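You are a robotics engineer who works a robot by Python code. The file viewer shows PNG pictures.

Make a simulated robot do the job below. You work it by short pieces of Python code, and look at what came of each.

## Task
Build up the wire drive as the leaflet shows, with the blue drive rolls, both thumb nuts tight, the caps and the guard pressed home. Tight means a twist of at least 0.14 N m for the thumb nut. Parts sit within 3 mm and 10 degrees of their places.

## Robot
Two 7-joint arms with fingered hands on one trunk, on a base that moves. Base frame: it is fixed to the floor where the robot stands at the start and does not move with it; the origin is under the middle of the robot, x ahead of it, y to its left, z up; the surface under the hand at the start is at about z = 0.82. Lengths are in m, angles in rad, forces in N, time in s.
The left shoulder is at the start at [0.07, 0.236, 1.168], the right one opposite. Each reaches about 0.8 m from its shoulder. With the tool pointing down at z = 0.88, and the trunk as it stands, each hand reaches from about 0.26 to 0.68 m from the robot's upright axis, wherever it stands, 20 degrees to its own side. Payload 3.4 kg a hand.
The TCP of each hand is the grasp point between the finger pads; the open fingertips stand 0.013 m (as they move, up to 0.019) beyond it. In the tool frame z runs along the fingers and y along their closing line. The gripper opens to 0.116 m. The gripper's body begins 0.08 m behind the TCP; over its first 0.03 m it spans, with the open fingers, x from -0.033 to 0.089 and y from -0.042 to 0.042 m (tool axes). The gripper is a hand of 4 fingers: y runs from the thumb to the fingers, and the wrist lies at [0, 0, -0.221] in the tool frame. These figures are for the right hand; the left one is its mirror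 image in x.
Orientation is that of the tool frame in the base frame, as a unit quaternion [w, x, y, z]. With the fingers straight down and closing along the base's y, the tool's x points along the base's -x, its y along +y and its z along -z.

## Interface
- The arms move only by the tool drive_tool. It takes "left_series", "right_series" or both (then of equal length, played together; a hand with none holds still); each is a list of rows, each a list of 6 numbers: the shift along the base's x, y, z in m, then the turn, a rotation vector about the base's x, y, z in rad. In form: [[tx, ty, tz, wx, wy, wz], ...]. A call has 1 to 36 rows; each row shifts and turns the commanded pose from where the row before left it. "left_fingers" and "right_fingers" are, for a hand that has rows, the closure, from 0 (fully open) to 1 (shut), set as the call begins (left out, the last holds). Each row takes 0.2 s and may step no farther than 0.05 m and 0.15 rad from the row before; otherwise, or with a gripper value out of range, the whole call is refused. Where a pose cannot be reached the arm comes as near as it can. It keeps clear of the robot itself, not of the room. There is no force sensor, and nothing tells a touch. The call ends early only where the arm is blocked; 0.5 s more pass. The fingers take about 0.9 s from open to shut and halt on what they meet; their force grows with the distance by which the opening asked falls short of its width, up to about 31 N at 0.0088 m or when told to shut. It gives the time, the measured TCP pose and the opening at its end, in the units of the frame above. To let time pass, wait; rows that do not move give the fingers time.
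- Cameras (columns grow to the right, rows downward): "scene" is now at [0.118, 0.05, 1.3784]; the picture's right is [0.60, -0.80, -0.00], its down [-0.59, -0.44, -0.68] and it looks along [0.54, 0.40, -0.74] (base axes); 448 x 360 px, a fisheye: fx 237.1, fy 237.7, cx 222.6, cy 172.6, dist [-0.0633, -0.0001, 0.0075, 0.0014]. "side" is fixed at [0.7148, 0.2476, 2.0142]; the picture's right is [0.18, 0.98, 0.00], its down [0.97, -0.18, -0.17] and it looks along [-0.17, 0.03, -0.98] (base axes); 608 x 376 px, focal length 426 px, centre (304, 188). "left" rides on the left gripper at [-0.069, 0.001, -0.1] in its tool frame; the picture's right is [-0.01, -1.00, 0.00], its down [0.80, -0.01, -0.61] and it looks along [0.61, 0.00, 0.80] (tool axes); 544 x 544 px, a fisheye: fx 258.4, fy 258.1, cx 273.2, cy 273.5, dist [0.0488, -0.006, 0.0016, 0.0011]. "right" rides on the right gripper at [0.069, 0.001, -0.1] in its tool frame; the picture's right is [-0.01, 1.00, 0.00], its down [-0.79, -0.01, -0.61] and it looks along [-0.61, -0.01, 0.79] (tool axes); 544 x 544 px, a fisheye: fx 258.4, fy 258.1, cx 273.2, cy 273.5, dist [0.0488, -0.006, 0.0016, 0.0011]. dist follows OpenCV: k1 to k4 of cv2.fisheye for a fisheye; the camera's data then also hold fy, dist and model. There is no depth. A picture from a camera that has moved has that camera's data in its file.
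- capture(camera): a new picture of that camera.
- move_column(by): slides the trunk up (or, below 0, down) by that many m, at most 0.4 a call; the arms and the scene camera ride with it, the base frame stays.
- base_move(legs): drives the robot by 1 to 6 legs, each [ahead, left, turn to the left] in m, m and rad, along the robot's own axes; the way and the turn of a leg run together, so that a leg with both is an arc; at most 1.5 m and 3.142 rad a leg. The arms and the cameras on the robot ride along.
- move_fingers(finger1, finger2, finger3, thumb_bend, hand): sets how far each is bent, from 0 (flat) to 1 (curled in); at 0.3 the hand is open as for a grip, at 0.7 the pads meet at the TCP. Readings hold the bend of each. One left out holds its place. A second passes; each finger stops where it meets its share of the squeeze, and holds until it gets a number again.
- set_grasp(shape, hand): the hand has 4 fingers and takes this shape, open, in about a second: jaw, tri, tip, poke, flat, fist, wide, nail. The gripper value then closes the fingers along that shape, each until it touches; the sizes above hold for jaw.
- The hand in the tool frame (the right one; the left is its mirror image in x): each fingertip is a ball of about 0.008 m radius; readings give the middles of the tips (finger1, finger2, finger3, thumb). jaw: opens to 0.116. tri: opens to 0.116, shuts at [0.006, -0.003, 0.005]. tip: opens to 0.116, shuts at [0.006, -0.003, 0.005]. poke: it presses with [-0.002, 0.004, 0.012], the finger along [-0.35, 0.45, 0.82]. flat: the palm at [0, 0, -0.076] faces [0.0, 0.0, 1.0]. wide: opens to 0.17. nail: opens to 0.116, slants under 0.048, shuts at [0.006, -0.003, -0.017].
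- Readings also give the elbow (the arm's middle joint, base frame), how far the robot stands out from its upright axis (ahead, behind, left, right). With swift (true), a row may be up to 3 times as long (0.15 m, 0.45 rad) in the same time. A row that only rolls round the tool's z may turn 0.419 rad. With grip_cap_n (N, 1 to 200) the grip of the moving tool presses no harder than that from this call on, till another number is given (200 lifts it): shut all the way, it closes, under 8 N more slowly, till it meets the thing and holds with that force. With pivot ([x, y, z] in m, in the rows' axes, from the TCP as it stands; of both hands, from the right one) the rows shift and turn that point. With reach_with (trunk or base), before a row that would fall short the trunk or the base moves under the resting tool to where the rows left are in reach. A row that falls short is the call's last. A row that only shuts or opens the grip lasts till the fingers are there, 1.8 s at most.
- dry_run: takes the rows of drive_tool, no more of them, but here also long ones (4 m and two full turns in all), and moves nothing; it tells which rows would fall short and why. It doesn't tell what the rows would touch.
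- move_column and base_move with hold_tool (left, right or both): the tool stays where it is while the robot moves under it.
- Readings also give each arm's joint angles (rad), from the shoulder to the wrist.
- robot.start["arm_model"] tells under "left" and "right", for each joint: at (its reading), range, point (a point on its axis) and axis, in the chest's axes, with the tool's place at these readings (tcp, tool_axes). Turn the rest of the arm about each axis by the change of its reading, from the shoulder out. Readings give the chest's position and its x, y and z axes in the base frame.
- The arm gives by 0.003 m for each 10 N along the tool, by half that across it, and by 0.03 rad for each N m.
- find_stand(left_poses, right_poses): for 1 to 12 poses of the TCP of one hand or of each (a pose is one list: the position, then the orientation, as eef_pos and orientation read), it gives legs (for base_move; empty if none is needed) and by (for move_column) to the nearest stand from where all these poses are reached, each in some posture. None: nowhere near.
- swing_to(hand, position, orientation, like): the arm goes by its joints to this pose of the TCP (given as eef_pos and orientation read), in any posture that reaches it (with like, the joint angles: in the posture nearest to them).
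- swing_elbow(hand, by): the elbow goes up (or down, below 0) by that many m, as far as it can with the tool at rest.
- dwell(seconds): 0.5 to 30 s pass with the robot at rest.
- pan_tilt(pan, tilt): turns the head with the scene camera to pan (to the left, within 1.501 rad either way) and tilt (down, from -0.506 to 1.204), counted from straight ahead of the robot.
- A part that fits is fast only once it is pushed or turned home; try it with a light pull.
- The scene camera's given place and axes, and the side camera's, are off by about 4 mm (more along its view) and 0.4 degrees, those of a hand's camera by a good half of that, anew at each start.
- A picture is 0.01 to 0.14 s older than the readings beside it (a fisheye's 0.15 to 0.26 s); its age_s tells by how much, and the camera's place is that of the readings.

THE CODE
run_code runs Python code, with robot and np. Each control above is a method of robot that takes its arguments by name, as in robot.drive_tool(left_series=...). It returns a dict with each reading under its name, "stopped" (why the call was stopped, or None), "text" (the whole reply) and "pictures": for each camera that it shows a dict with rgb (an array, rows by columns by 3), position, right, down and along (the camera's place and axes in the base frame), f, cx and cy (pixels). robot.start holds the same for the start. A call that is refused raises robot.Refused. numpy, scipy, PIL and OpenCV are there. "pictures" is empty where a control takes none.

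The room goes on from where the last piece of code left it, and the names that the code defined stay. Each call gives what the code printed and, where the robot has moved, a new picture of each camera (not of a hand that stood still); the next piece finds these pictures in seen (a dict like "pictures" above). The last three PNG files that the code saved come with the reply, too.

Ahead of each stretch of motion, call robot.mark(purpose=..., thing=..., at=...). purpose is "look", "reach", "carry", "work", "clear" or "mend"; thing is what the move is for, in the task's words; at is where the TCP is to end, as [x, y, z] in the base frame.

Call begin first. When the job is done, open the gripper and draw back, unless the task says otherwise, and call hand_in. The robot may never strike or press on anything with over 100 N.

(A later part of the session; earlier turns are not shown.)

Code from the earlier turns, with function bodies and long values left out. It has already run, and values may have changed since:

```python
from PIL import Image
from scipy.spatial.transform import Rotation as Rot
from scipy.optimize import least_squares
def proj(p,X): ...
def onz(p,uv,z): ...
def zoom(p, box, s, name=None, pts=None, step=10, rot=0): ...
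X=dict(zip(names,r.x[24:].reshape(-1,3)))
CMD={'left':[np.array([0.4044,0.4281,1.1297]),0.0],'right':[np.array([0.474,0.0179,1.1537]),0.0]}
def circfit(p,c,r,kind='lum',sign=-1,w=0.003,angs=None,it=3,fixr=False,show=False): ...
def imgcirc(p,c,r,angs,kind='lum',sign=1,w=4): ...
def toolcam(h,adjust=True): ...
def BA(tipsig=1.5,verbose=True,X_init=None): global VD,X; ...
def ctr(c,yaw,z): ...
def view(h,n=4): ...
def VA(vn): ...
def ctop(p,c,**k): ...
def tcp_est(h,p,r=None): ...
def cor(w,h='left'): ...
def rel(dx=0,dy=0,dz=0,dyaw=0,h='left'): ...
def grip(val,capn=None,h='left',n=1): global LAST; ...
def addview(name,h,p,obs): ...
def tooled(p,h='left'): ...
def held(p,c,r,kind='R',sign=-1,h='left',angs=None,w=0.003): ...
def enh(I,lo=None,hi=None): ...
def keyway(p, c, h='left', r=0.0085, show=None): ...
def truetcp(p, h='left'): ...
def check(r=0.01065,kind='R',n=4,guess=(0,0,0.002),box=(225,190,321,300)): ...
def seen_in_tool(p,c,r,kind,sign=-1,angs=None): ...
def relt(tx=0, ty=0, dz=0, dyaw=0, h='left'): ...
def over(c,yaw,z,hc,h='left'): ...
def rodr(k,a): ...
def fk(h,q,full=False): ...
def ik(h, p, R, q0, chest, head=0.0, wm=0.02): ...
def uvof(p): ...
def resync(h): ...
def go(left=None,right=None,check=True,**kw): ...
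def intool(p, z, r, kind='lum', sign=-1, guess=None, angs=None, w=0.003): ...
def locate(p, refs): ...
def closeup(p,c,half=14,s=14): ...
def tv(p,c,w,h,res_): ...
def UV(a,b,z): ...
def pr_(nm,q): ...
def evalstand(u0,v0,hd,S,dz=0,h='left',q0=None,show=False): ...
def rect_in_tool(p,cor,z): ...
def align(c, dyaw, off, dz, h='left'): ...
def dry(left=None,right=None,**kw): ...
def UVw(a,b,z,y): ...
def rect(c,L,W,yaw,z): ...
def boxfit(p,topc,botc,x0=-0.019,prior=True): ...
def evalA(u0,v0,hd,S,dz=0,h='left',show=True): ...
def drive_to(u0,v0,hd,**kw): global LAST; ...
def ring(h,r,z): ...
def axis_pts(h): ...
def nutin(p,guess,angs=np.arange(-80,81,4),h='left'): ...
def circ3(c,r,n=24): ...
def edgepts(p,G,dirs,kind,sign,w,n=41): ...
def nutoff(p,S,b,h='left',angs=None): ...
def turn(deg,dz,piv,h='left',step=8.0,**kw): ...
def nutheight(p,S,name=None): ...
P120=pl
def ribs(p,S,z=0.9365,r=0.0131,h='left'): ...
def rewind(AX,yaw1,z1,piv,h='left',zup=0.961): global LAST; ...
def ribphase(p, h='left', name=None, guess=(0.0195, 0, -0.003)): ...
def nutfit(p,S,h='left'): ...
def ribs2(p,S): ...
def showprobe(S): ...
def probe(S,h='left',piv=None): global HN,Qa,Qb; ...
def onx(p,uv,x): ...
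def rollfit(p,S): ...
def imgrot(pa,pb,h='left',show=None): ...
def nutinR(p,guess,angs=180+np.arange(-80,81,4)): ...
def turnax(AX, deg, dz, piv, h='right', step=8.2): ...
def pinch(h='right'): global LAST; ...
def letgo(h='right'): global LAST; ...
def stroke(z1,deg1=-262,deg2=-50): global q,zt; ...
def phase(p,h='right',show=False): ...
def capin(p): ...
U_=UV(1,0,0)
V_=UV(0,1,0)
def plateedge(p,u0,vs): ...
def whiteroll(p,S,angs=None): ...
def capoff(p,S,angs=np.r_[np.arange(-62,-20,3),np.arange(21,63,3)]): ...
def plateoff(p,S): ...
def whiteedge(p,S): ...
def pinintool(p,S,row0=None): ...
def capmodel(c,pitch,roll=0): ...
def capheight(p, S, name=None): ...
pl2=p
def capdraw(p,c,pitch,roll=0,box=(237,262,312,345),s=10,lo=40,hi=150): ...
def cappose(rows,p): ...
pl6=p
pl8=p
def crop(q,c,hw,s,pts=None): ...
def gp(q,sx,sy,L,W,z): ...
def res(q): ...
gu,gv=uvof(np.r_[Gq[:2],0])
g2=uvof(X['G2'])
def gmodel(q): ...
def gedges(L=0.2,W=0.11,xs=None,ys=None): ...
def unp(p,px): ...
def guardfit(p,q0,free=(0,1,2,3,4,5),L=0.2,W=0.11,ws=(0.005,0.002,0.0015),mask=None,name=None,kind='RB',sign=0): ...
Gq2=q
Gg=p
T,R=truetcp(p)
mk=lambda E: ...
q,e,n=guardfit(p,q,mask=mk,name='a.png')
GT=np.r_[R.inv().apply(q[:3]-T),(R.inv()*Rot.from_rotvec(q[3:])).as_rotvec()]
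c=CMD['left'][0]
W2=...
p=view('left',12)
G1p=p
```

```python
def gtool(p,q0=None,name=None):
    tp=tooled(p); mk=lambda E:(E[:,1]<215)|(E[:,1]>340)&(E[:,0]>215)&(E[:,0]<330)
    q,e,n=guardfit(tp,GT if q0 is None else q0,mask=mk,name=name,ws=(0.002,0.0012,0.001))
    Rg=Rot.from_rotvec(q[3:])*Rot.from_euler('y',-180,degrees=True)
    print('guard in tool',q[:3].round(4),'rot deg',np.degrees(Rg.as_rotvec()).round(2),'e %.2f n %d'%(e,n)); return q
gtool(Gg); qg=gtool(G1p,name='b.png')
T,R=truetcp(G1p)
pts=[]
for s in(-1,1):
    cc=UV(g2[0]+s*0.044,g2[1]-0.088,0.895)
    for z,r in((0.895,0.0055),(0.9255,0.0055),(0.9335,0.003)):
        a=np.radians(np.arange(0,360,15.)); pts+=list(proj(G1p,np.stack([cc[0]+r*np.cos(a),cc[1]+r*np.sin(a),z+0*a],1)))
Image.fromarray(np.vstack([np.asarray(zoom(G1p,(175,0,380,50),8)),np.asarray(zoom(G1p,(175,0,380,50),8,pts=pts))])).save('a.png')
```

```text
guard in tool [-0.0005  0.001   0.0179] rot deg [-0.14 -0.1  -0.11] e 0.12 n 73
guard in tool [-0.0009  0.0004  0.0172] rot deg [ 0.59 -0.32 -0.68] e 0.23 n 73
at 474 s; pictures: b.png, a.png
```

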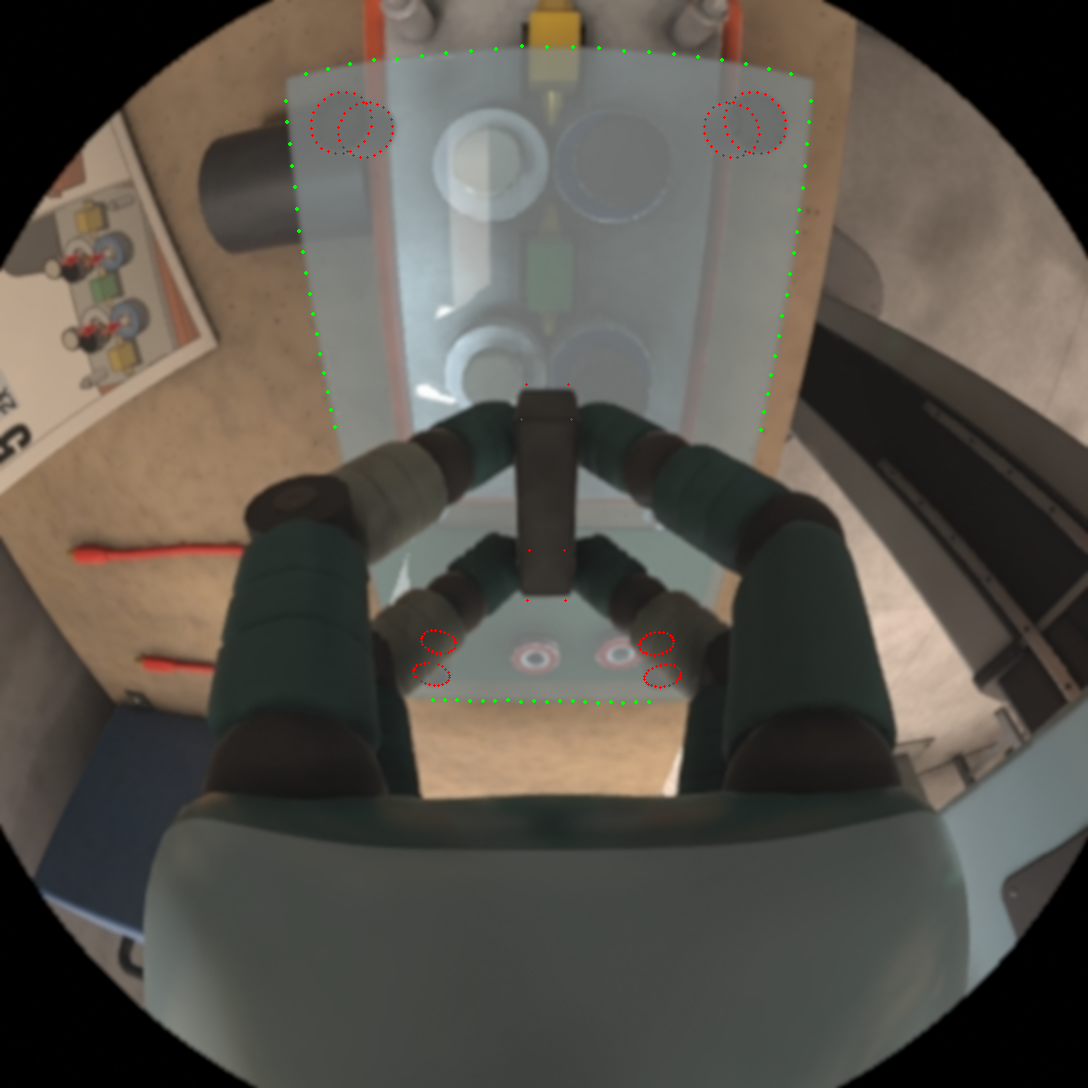

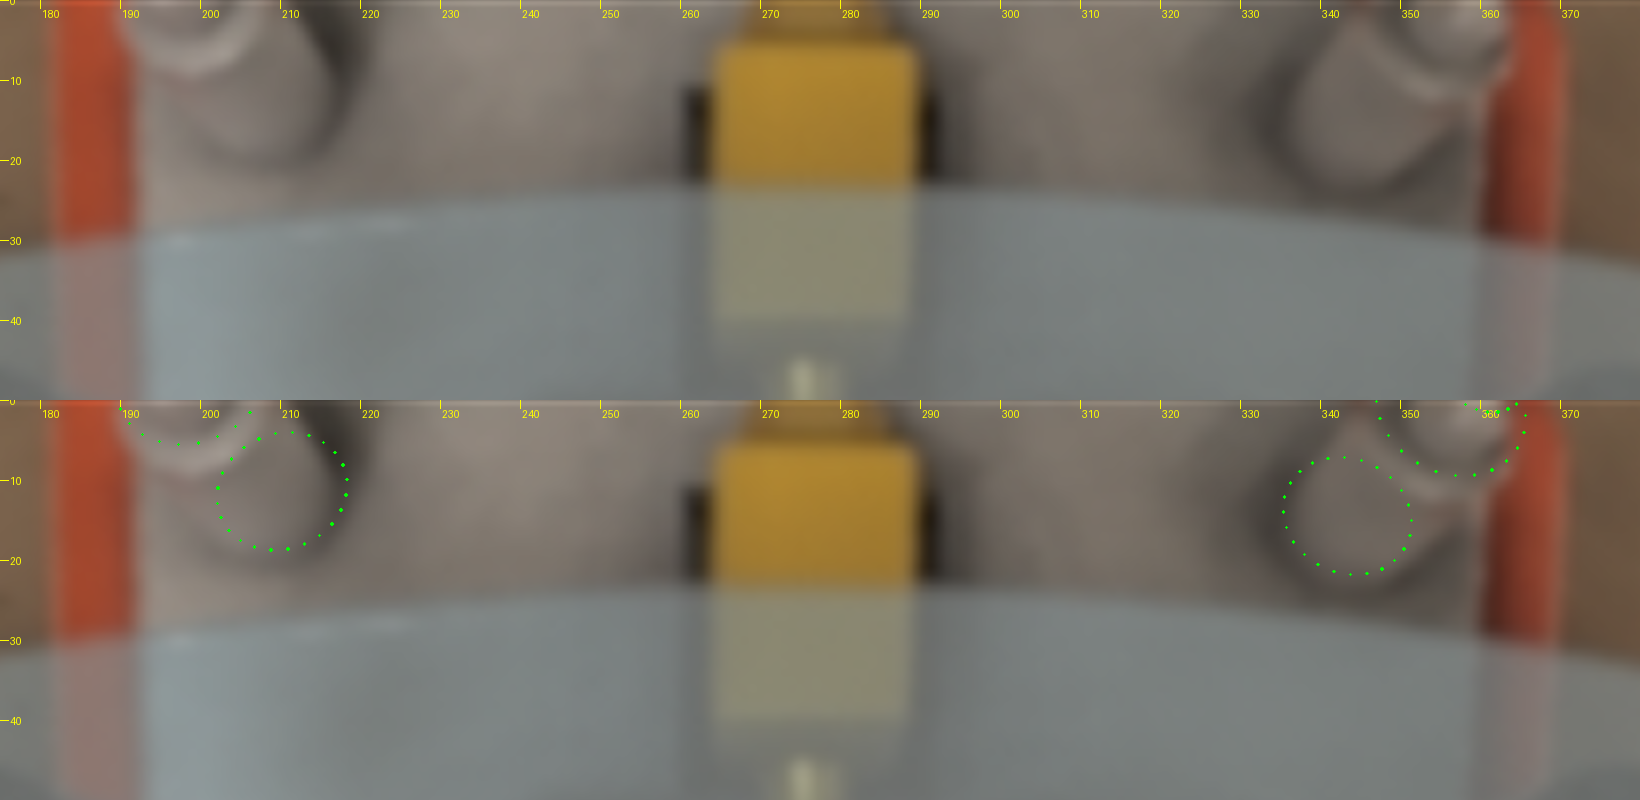

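```python
def dpt(d,a,b,z):
    # d: x,y,yaw(deg),dz of the drive's centre; a along u, b along v
    t=np.radians(d[2]); a=np.asarray(a,float); b=np.asarray(b,float)
    return np.stack([d[0]+np.cos(t)*a-np.sin(t)*b,d[1]+np.sin(t)*a+np.cos(t)*b,z+d[3]+0*a+0*b],-1)
def longedges(p,d,bs,A=0.056,w=0.004):
    out={}
    for s in(-1,1):
        G=dpt(d,s*A+0*bs,bs,0.895); N=(dpt(d,s*A+s+0*bs,bs,0.895)-G)
        out[s]=edgepts(p,G,N,'R-G',1,w,81)
    return out
p=G1p; d0=np.array([X['G2'][0],X['G2'][1],25,0])
bs=np.linspace(-0.075,0.045,25); Ee=longedges(p,d0,bs)
for s in Ee:
    w=np.array([uvof(x)-g2 for x in onz(p,Ee[s],0.895)]); k=np.polyfit(w[:,1],w[:,0],1); print(s,'slope deg %.2f'%np.degrees(k[0]),'u at centre %.4f'%k[1],'sd %.2f'%(np.std(w[:,0]-np.polyval(k,w[:,1]))*1e3))
for px in[(208.5,13.7),(344.3,15.7)]: print(uvof(onz(p,np.array([px]),0.895)[0])-g2)
for S in('P1','P2'):
    c,r,e=circfit(p,np.r_[X[S][:2],0.9137],0.0183,'lum',-1,w=0.003); print(S,(uvof(c)-g2).round(4),r,e)
a=np.linspace(-0.03,0.03,13); G=dpt(d0,a,0.1+0*a,0.895); El=edgepts(p,G,dpt(d0,a,1.1+0*a,0.895)-G,'R-G',1,0.006,81); print(np.array([uvof(x)-g2 for x in onz(p,El,0.895)]).round(4).T)
T,R=truetcp(p); gc=T+R.apply(GT[:3]); print('guard centre',uvof(gc)-g2,gc[2]); Rg=R*Rot.from_rotvec(GT[3:]); ax=Rg.apply([1,0,0]); print('axis',np.degrees(np.arctan2(ax[1],ax[0])),'normal',np.degrees(Rg.apply([0,0,1]))[:2])
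Image.fromarray(enh(zoom(p,(140,0,410,290),4.5,pts=np.r_[Ee[1],Ee[-1],El]),60,190)).save('a.png')
```

```text
-1 slope deg 0.08 u at centre -0.0561 sd 1.52
1 slope deg 0.37 u at centre 0.0565 sd 0.59
[ 0.0452 -0.0864]
[-0.0446 -0.0872]
P1 [0.019  0.0381] 0.018154251856333212 0.1827913328863659
P2 [ 0.0193 -0.0341] 0.018017734549769213 0.07608895881133435
[[-0.0302 -0.0252 -0.0202 -0.0152 -0.0102 -0.0052 -0.0002  0.0048  0.0098  0.0148  0.0198  0.0248  0.0298]
 [ 0.1016  0.1017  0.1019  0.1019  0.1042  0.0989  0.1     0.1024  0.1032  0.1012  0.1018  0.1019  0.1016]]
guard centre [0.0011 0.045 ] 0.9736722083356811
axis -64.7753313032455 normal [ 0.1501 -0.2917]
at 474 s; pictures: a.png
```

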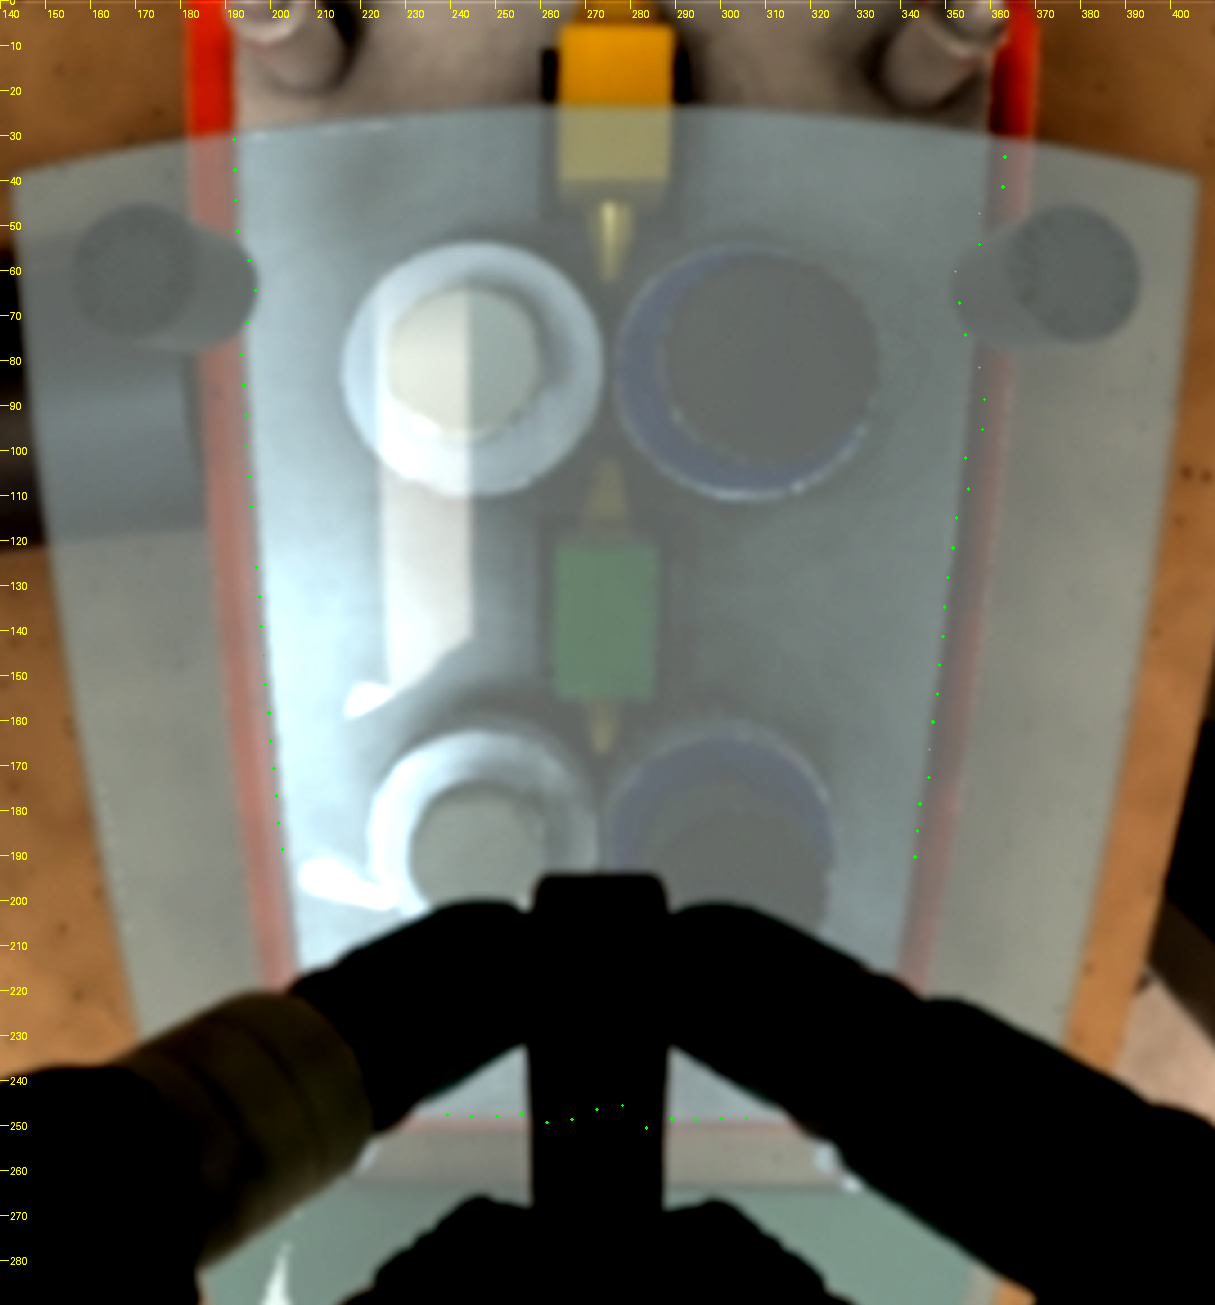

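```python
def postview(p,su,sv,zs=(0.895,0.9225,0.9335),rs=(0.0055,0.0055,0.003),hw=32,s=10):
    cc=UV(g2[0]+su*0.044,g2[1]+sv*0.088,0.895); pts=[]
    for z,r in zip(zs,rs):
        a=np.radians(np.arange(0,360,20.)); pts+=list(proj(p,np.stack([cc[0]+r*np.cos(a),cc[1]+r*np.sin(a),z+0*a],1)))
    m=proj(p,np.r_[cc[:2],0.915]); return np.asarray(zoom(p,(int(m[0])-hw,int(m[1])-hw,int(m[0])+hw,int(m[1])+hw),s,pts=pts))
Image.fromarray(np.hstack([postview(q_,1,1) for q_ in (pl2,pl6,pl8)])).save('a.png')
Image.fromarray(np.hstack([postview(P120,a_,b_,hw=24) for a_,b_ in ((1,1),(1,-1),(-1,1),(-1,-1))])).save('b.png')
```

```text
at 474 s; pictures: a.png, b.png
```

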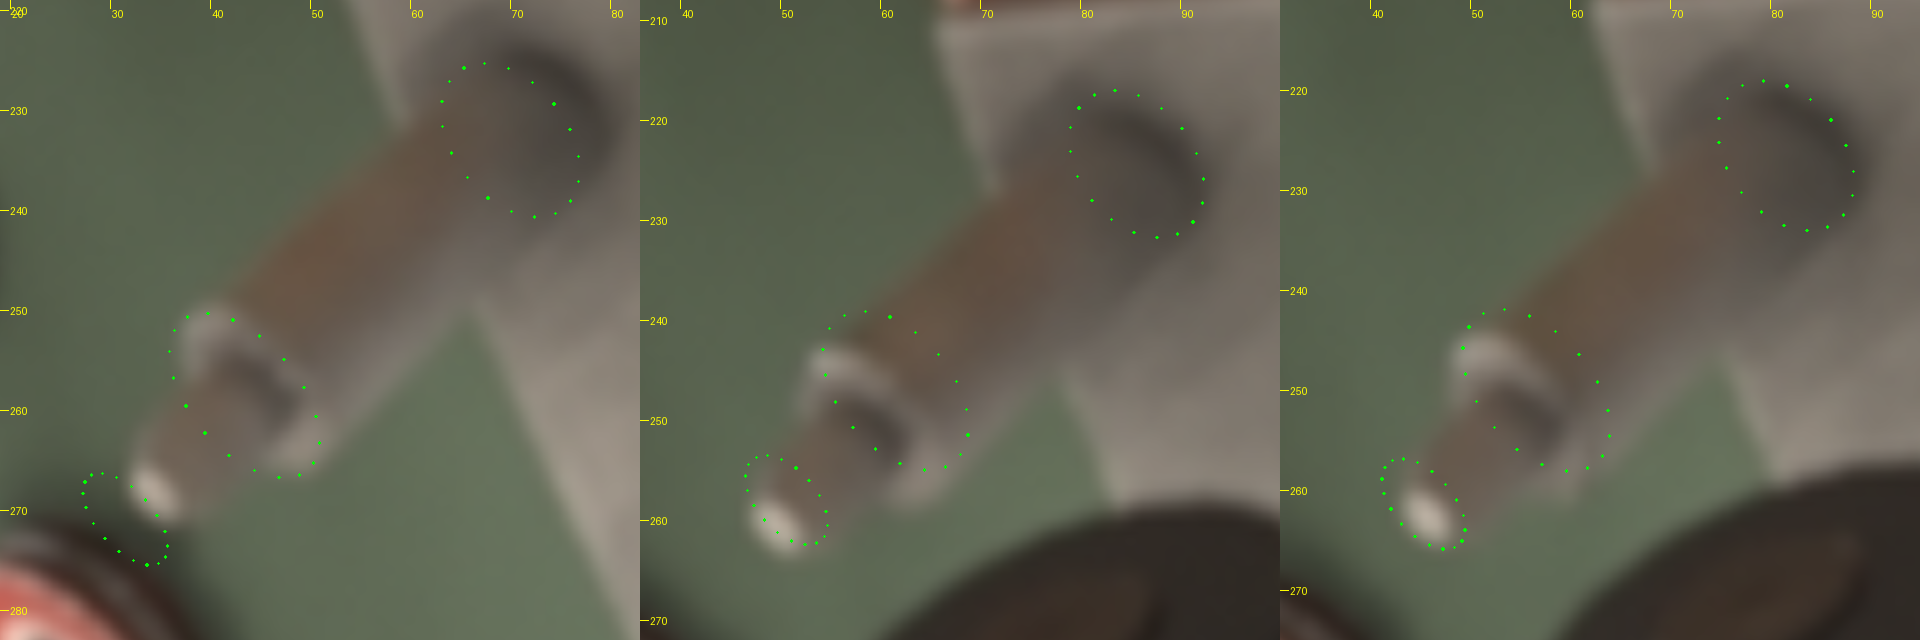

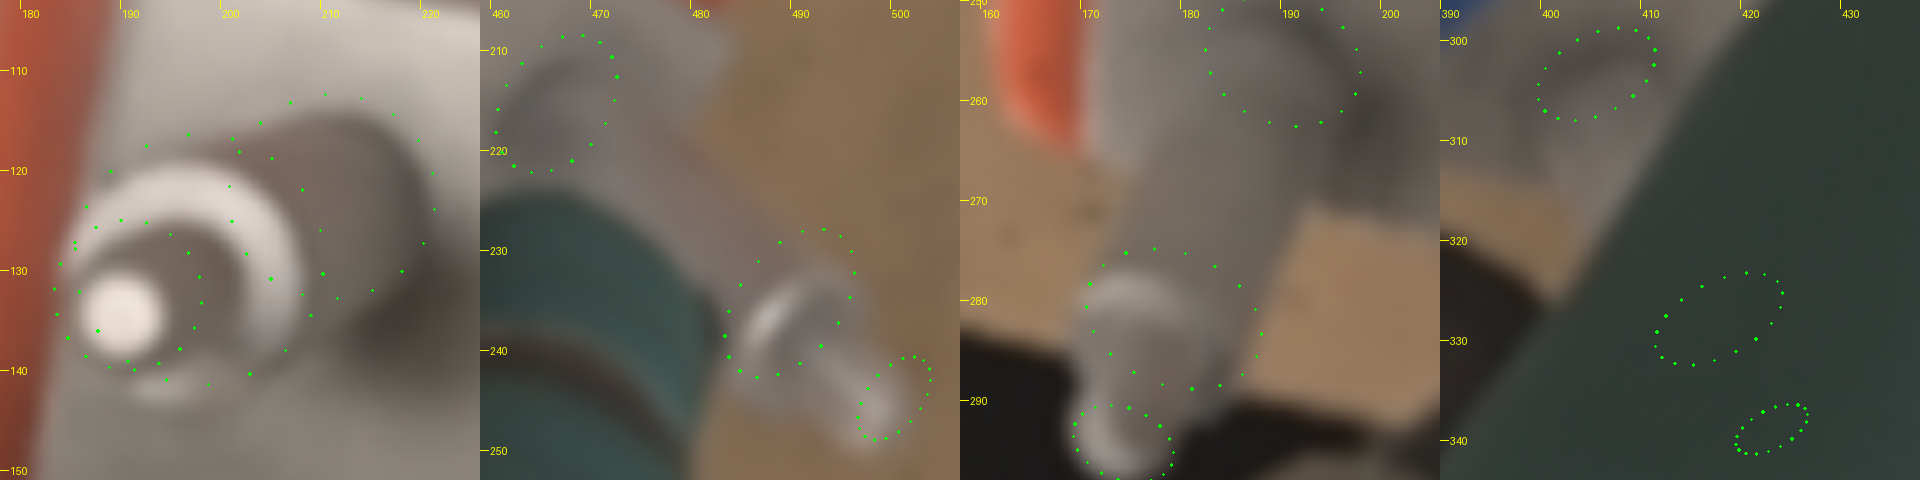

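```python
d=-0.0009*U_[:2]-0.0433*V_[:2]
go(left=[rel(d[0]*0.8,d[1]*0.8,-0.008),rel(d[0],d[1],-0.0165,-0.1)],vmax=0.012,smooth=0.5)
p=view('left',16); G2p=p
Image.fromarray(enh(zoom(p,(135,15,415,290),4.5),60,190)).save('a.png')
```

```text
left t 476.1 pos [0.4425 0.1259 0.9757] err mm [-0.1  0.4  0.2] yaw -64.9 (cmd -65.1) tilt [-0.4  0.2] w 0.0098 stopped None
   tips [[-0.0187, 0.0125, 0.0041], [0.0193, 0.0119, 0.0044], [0.0193, -0.0109, 0.0042], [-0.0194, -0.0115, 0.0046]] bend [0.67, 0.67, 0.68, 0.67] q [1.482, 0.384, -1.396, 1.904, -1.6, 1.735, -1.197] chest z 1.1683
at 476 s; pictures: scene, left, side, a.png
```

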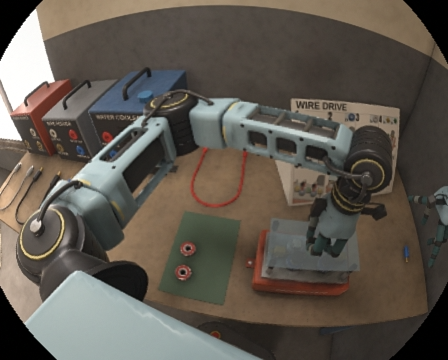

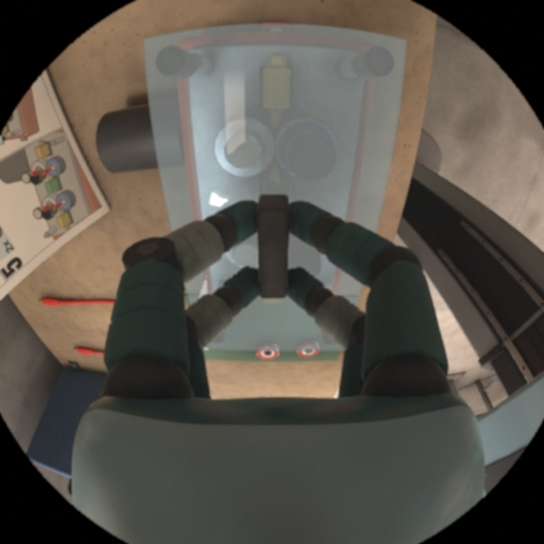

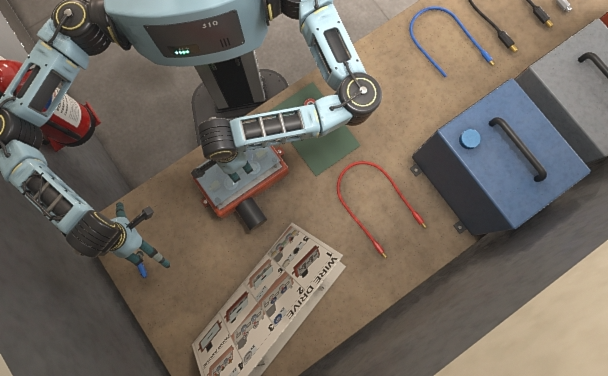

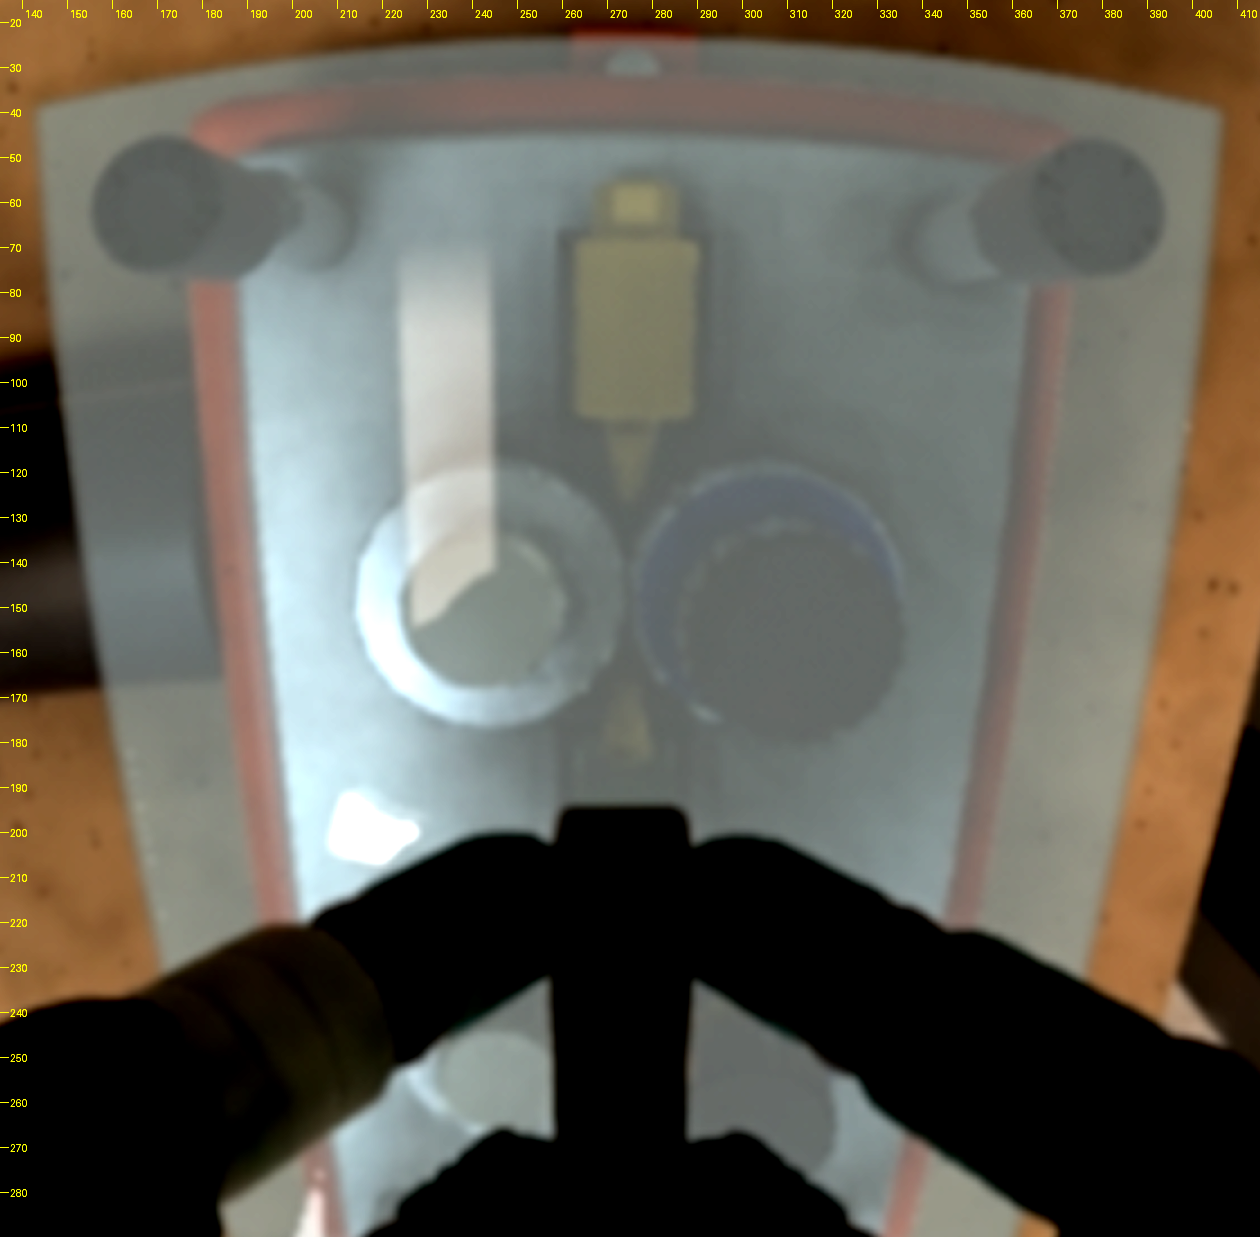

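```python
def rline(w,i):
    f=least_squares(lambda k:(w[:,i]-k[0]*w[:,1-i]-k[1])*1e3,[0,np.median(w[:,i])],loss='cauchy',f_scale=0.15); return f.x,np.median(np.abs(f.fun))
def doff(p,GTq=None,dz=0,name=None):
    GTq=GT if GTq is None else GTq
    T,R=truetcp(p); gc=T+R.apply(GTq[:3]); Rg=R*Rot.from_rotvec(GTq[3:]); ax=Rg.apply([1,0,0]); yaw=np.degrees(np.arctan2(ax[1],ax[0]))+90
    sb=gc+Rg.apply([0,0,-0.0195]); d=np.array([sb[0],sb[1],yaw,dz]); t=np.radians(yaw); M=np.array([[np.cos(t),np.sin(t)],[-np.sin(t),np.cos(t)]])
    loc=lambda P_:(np.atleast_2d(P_)[:,:2]-d[:2])@M.T
    Ee=longedges(p,d,np.linspace(-0.075,0.008,30),w=0.003); o=[]
    for s in Ee:
        k,e=rline(loc(onz(p,Ee[s],0.895+dz)),0); o.append(k); print('side',s,'slope %.2f deg'%np.degrees(k[0]),'u at v=-0.035: %.4f'%(k[1]-0.035*k[0]),'e %.2f'%e)
    a=np.linspace(-0.036,0.036,25); G=dpt(d,a,-0.1+0*a,0.895); Er=edgepts(p,G,dpt(d,a,-1.1+0*a,0.895)-G,'lum',-1,0.004,81)
    k,e=rline(loc(onz(p,Er,0.895+dz)),1); print('right edge slope %.2f v %.4f e %.2f'%(np.degrees(k[0]),k[1],e))
    c,r,e=circfit(p,dpt(d,0.019,-0.036,0.9137),0.0183,'lum',-1,w=0.003); print('P2',loc(c).round(4),'r %.4f e %.2f'%(r,e))
    print('socket bottom z %.4f'%sb[2],'guard tilt (u,v) deg',(np.degrees(Rg.apply([0,0,1]))[:2]@M.T).round(2),'yaw %.2f'%yaw)
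    if name:
        pts=list(Ee[1])+list(Ee[-1])+list(Er); a=np.radians(np.arange(0,360,15.))
        for s in(-1,1): pts+=list(proj(p,dpt(d,s*0.044+0.0055*np.cos(a),-0.088+0.0055*np.sin(a),0.895)))
        Image.fromarray(enh(zoom(p,(145,20,405,120),7,pts=pts),80,160)).save(name)
    return d,loc
d,loc=doff(G2p,name='a.png')
```

```text
side -1 slope 0.44 deg u at v=-0.035: -0.0571 e 0.18
side 1 slope 0.27 deg u at v=-0.035: 0.0545 e 0.06
right edge slope 0.42 v -0.1032 e 0.12
P2 [[ 0.0174 -0.0387]] r 0.0180 e 0.12
socket bottom z 0.9361 guard tilt (u,v) deg [ 0.1 -0.3] yaw 25.13
at 476 s; pictures: a.png
```

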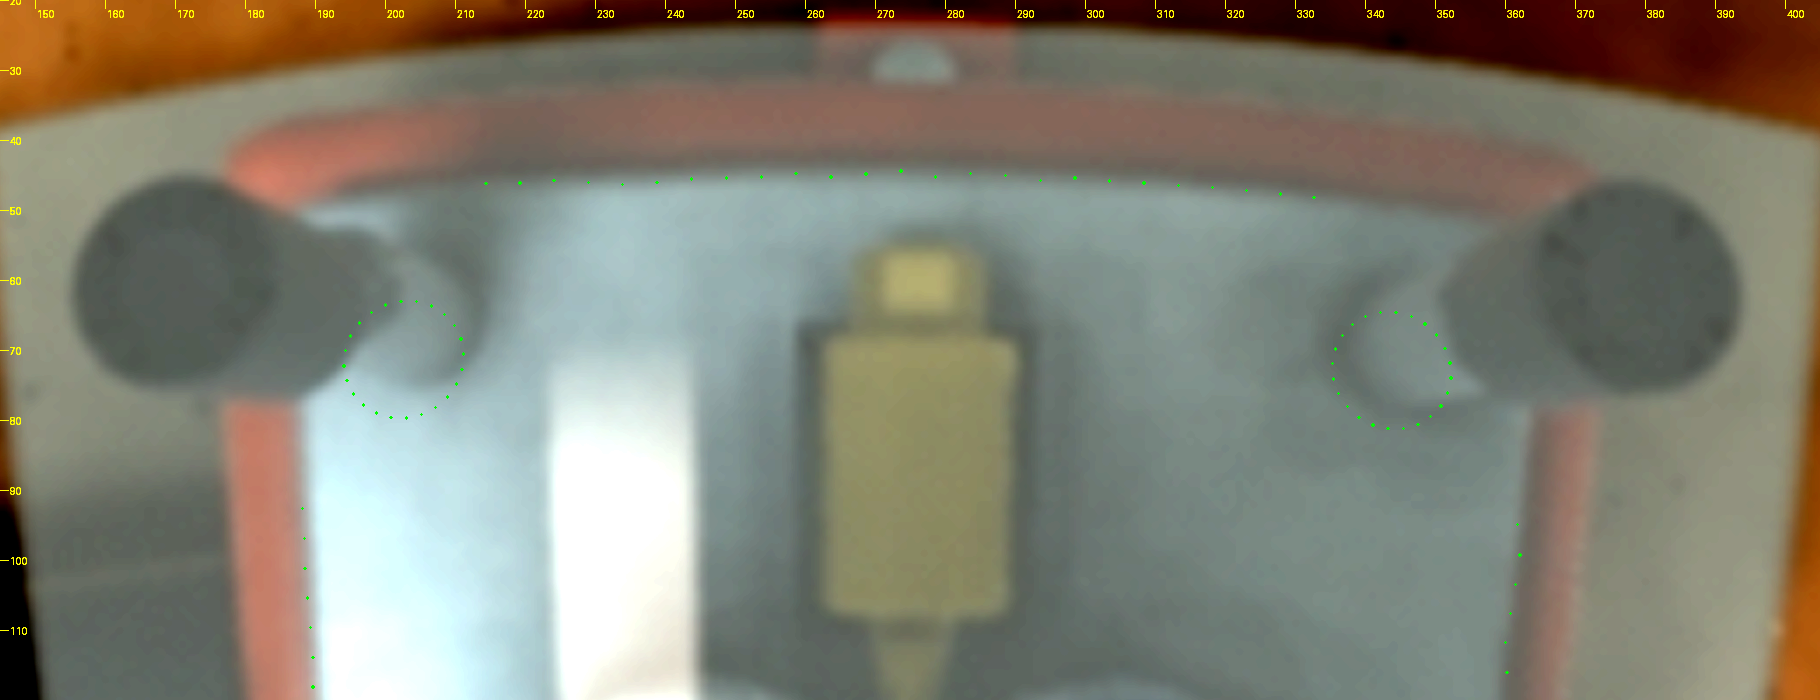

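```python
def socks(p):
    tp=tooled(p); c,Rg=gmodel(GT); o=[]
    for sy in(-1,1):
        cc=c+Rg.apply([0.088,sy*0.044,-0.003]); angs=(90 if cc[1]>0 else 270)+np.arange(-85,86,5)
        c2,r,e=circfit(tp,cc,0.007,'lum',1,w=0.002,angs=angs); o.append(c2); print('   socket',(c2-cc)[:2].round(4),'r %.4f e %.2f'%(r,e))
    return o
for q_ in(Gg,G1p,G2p):
    socks(q_); gtool(q_)
    tp=tooled(q_); mk=lambda E:(E[:,1]<215)|(E[:,1]>340)&(E[:,0]>215)&(E[:,0]<330)
p=G2p
bs=np.r_[np.linspace(-0.075,0.008,30),np.linspace(0.052,0.068,8)]; Ee=longedges(p,d,bs,w=0.003)
mid=(loc(onz(p,Ee[1],0.895))+loc(onz(p,Ee[-1],0.895)))/2; print((mid*1e3).round(1).T); print(np.degrees(rline(mid,0)[0][0]),rline(mid,0))
Image.fromarray(np.hstack([enh(zoom(q_,(185,185,365,360),5,pts=np.r_[Ee[1],Ee[-1]]),30,190) for q_ in(Gg,G2p)])).save('a.png')
```

```text
socket [-0.0003 -0.0003] r 0.0074 e 0.08
   socket [-0.0005 -0.    ] r 0.0069 e 0.04
guard in tool [-0.0005  0.001   0.0179] rot deg [-0.14 -0.1  -0.11] e 0.12 n 73
   socket [-0.0015 -0.0009] r 0.0069 e 0.04
   socket [-0.0007  0.0007] r 0.0066 e 0.07
guard in tool [-0.0009  0.0004  0.0172] rot deg [ 0.59 -0.32 -0.68] e 0.23 n 73
   socket [-0.0014 -0.001 ] r 0.0069 e 0.04
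   socket [-0.0005  0.0006] r 0.0069 e 0.03
guard in tool [-0.001   0.0006  0.0171] rot deg [ 0.78 -0.22 -0.49] e 0.18 n 73
[[ -1.4  -1.6  -1.5  -1.4  -1.4  -1.6  -1.4  -1.4  -1.3  -1.4  -1.4  -1.2  -1.   -1.5  -1.6  -1.2  -1.2  -1.2  -1.1  -1.4  -1.4  -1.4  -1.3  -0.9
   -1.1  -1.   -1.1  -1.1  -1.   -1.1   1.6   2.2  -0.9  -0.7  -0.1  -0.8  -0.7  -0.5]
 [-75.  -72.1 -69.3 -66.4 -63.6 -60.7 -57.8 -55.  -52.1 -49.2 -46.4 -43.5 -40.7 -37.8 -34.9 -32.1 -29.2 -26.3 -23.5 -20.6 -17.8 -14.9 -12.   -9.2
   -6.3  -3.4  -0.6   2.3   5.1   8.   52.   54.3  56.6  58.9  61.1  63.4  65.7  68. ]]
0.33536253823718115 (array([ 0.0059, -0.0011]), np.float64(0.10829955951625198))
at 476 s; pictures: a.png
```

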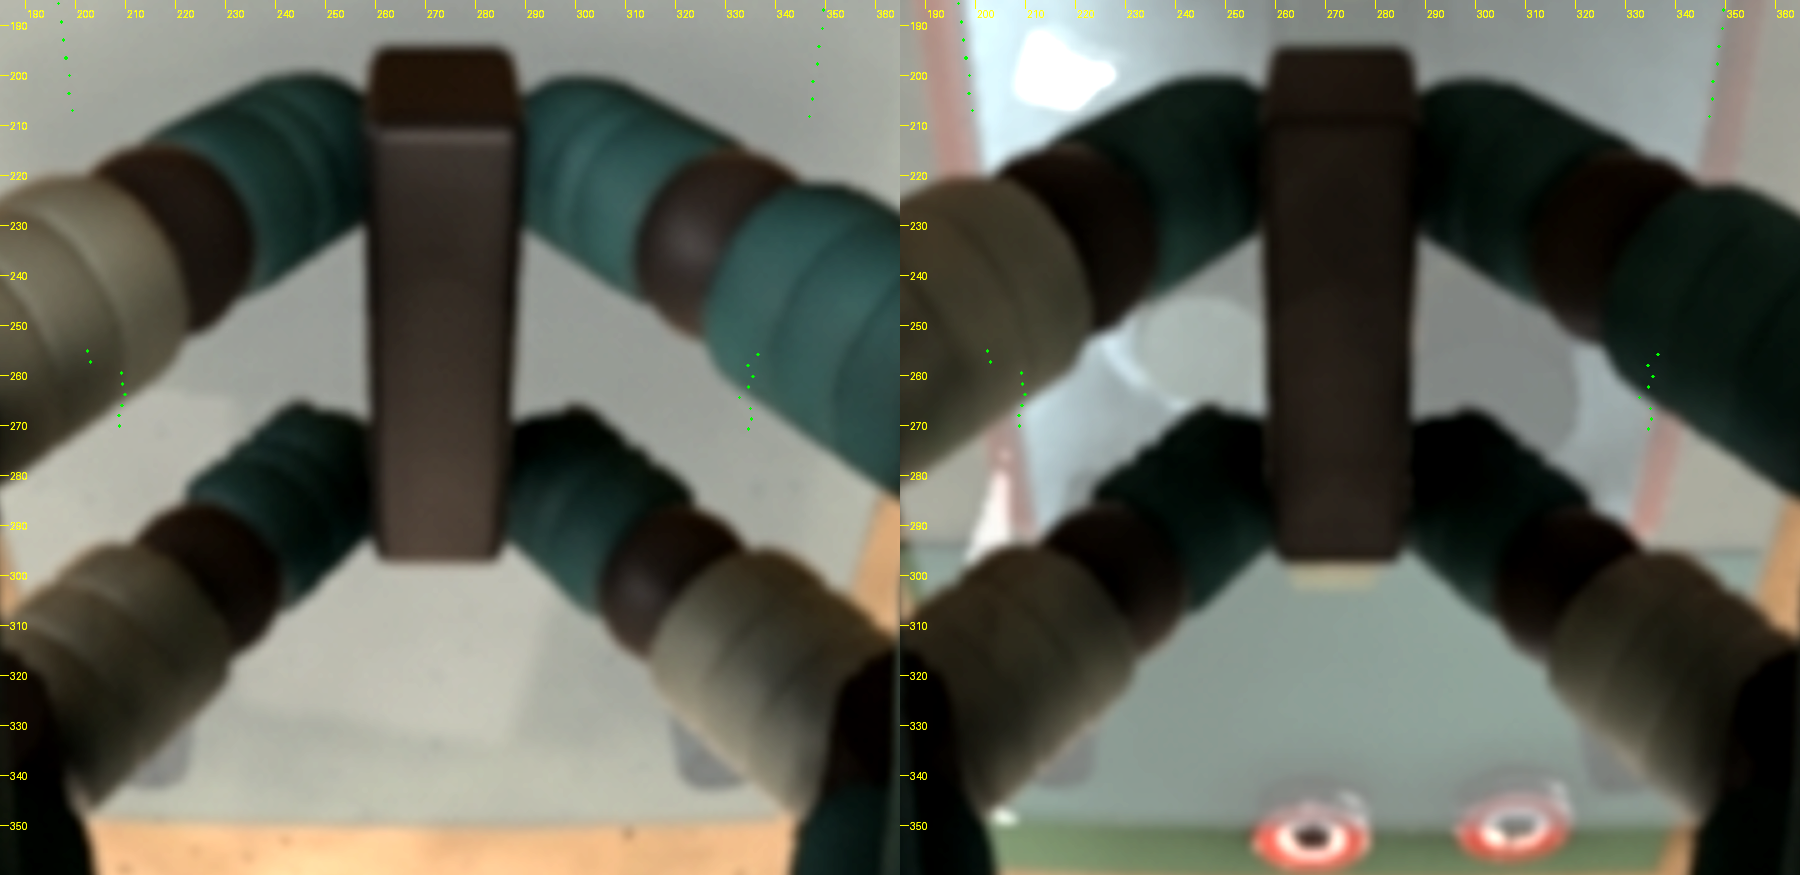

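```python
GT2=gtool(G2p); d,loc=doff(G2p,GT2,name='a.png')
```

```text
guard in tool [-0.001   0.0006  0.0171] rot deg [ 0.78 -0.22 -0.49] e 0.18 n 73
side -1 slope 0.89 deg u at v=-0.035: -0.0566 e 0.12
side 1 slope 0.68 deg u at v=-0.035: 0.0549 e 0.06
right edge slope 0.01 v -0.1026 e 0.11
P2 [[ 0.0178 -0.0382]] r 0.0180 e 0.12
socket bottom z 0.9369 guard tilt (u,v) deg [ 1.04 -0.17] yaw 25.54
at 476 s; pictures: a.png
```

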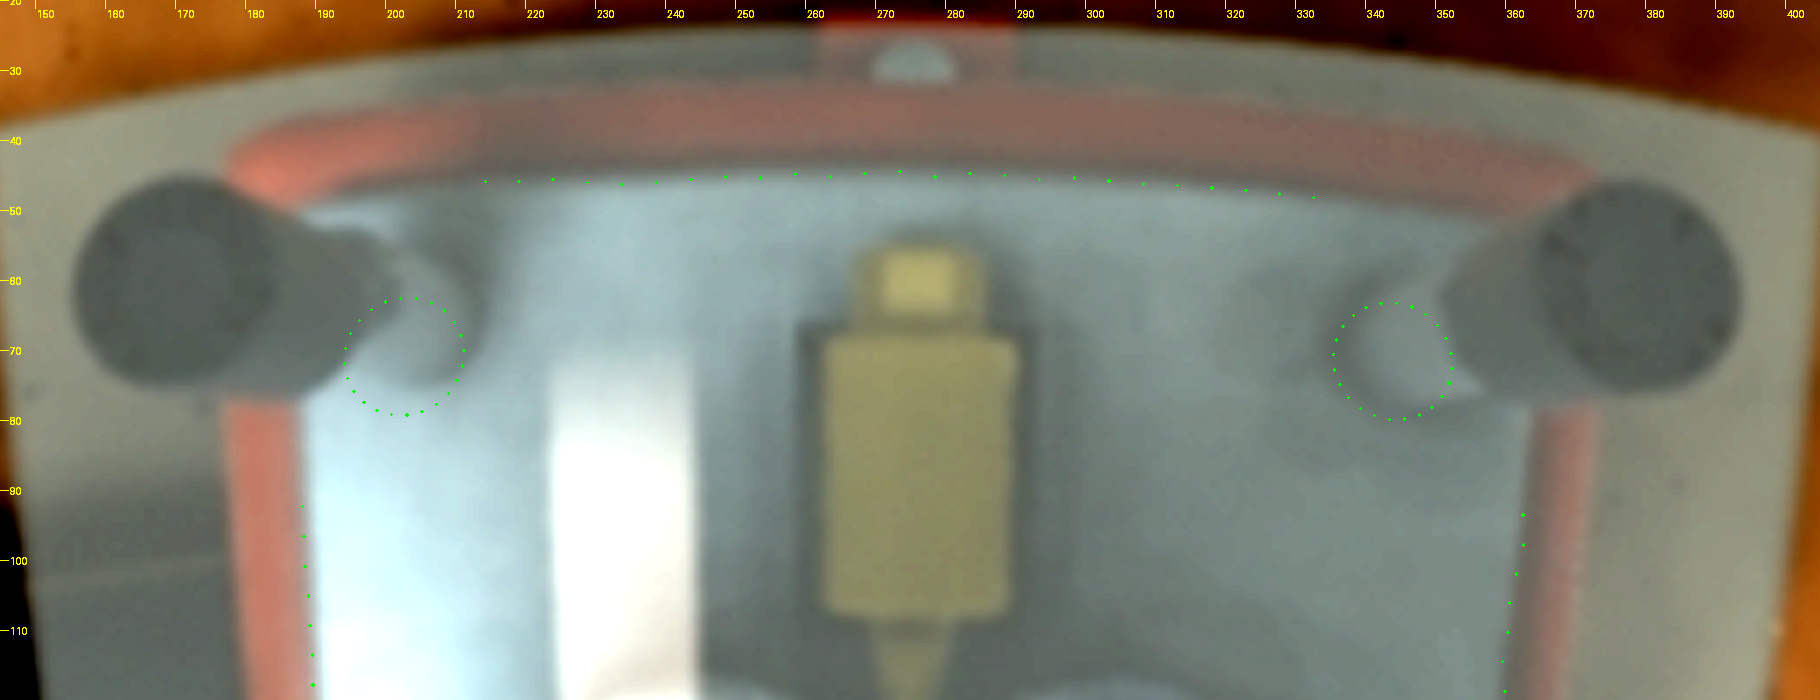

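```python
dd=-0.0004*U_[:2]-0.0023*V_[:2]
go(left=[rel(dd[0],dd[1],-0.0015,-0.65)],vmax=0.002)
p=view('left',16); G3p=p
GT3=gtool(p,GT2); d,loc=doff(p,GT3,name='a.png')
```

```text
left t 476.9 pos [0.4444 0.1245 0.9737] err mm [ 1.2  1.2 -0.3] yaw -65.5 (cmd -65.8) tilt [-0.3  0.3] w 0.0098 stopped None
   tips [[-0.0187, 0.0125, 0.0041], [0.0193, 0.0119, 0.0044], [0.0193, -0.0109, 0.0042], [-0.0194, -0.0115, 0.0046]] bend [0.67, 0.67, 0.68, 0.67] q [1.48, 0.375, -1.4, 1.897, -1.604, 1.733, -1.206] chest z 1.1683
guard in tool [-0.001   0.0006  0.0171] rot deg [ 0.74 -0.22 -0.5 ] e 0.22 n 74
side -1 slope 0.89 deg u at v=-0.035: -0.0564 e 0.22
side 1 slope 0.25 deg u at v=-0.035: 0.0559 e 0.07
right edge slope 0.36 v -0.1007 e 0.10
P2 [[ 0.0186 -0.0355]] r 0.0181 e 0.14
socket bottom z 0.9364 guard tilt (u,v) deg [ 1.03 -0.2 ] yaw 25.16
at 477 s; pictures: scene, side, a.png
```

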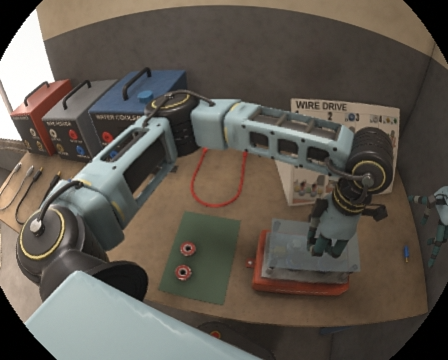

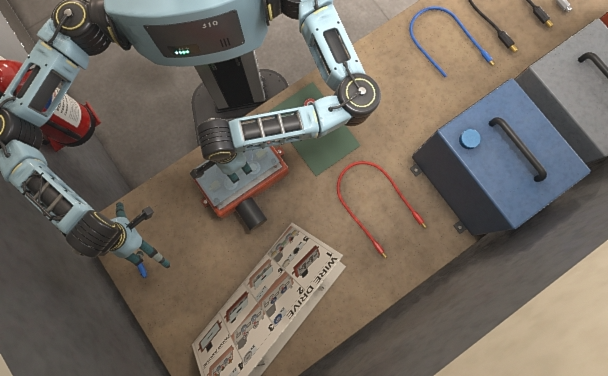

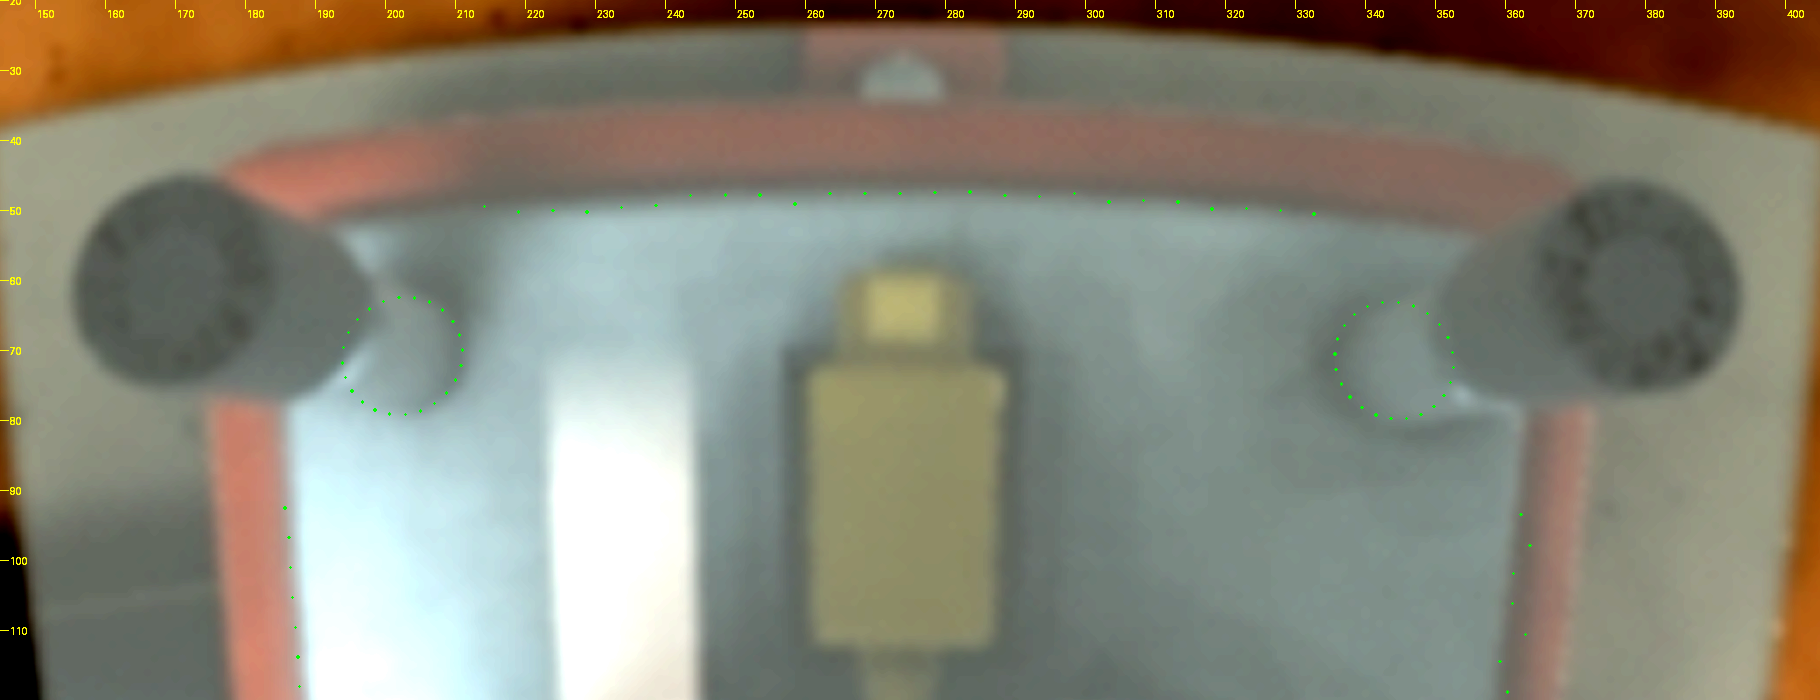

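```python
go(left=[rel(0,0,-0.002,-0.3),rel(0,0,-0.009,-0.3)],vmax=0.002)
p=view('left',16); G4p=p
GT4=gtool(p,GT3); d,loc=doff(p,GT4,name='a.png')
```

```text
left t 478.5 pos [0.4428 0.124  0.9656] err mm [-0.4  0.7  0.6] yaw -65.8 (cmd -66.0) tilt [-0.4  0.2] w 0.01 stopped None
   tips [[-0.0187, 0.0125, 0.0041], [0.0193, 0.0119, 0.0044], [0.0193, -0.0109, 0.0042], [-0.0194, -0.0115, 0.0046]] bend [0.67, 0.68, 0.68, 0.67] q [1.468, 0.379, -1.414, 1.901, -1.62, 1.721, -1.213] chest z 1.1684
guard in tool [-0.001   0.0008  0.017 ] rot deg [ 0.45 -0.18 -0.61] e 0.22 n 74
side -1 slope 0.28 deg u at v=-0.035: -0.0561 e 0.22
side 1 slope -0.04 deg u at v=-0.035: 0.0562 e 0.05
right edge slope -0.16 v -0.1012 e 0.13
P2 [[ 0.0188 -0.0355]] r 0.0181 e 0.12
socket bottom z 0.9286 guard tilt (u,v) deg [ 0.68 -0.12] yaw 24.84
at 479 s; pictures: scene, left, side, a.png
```

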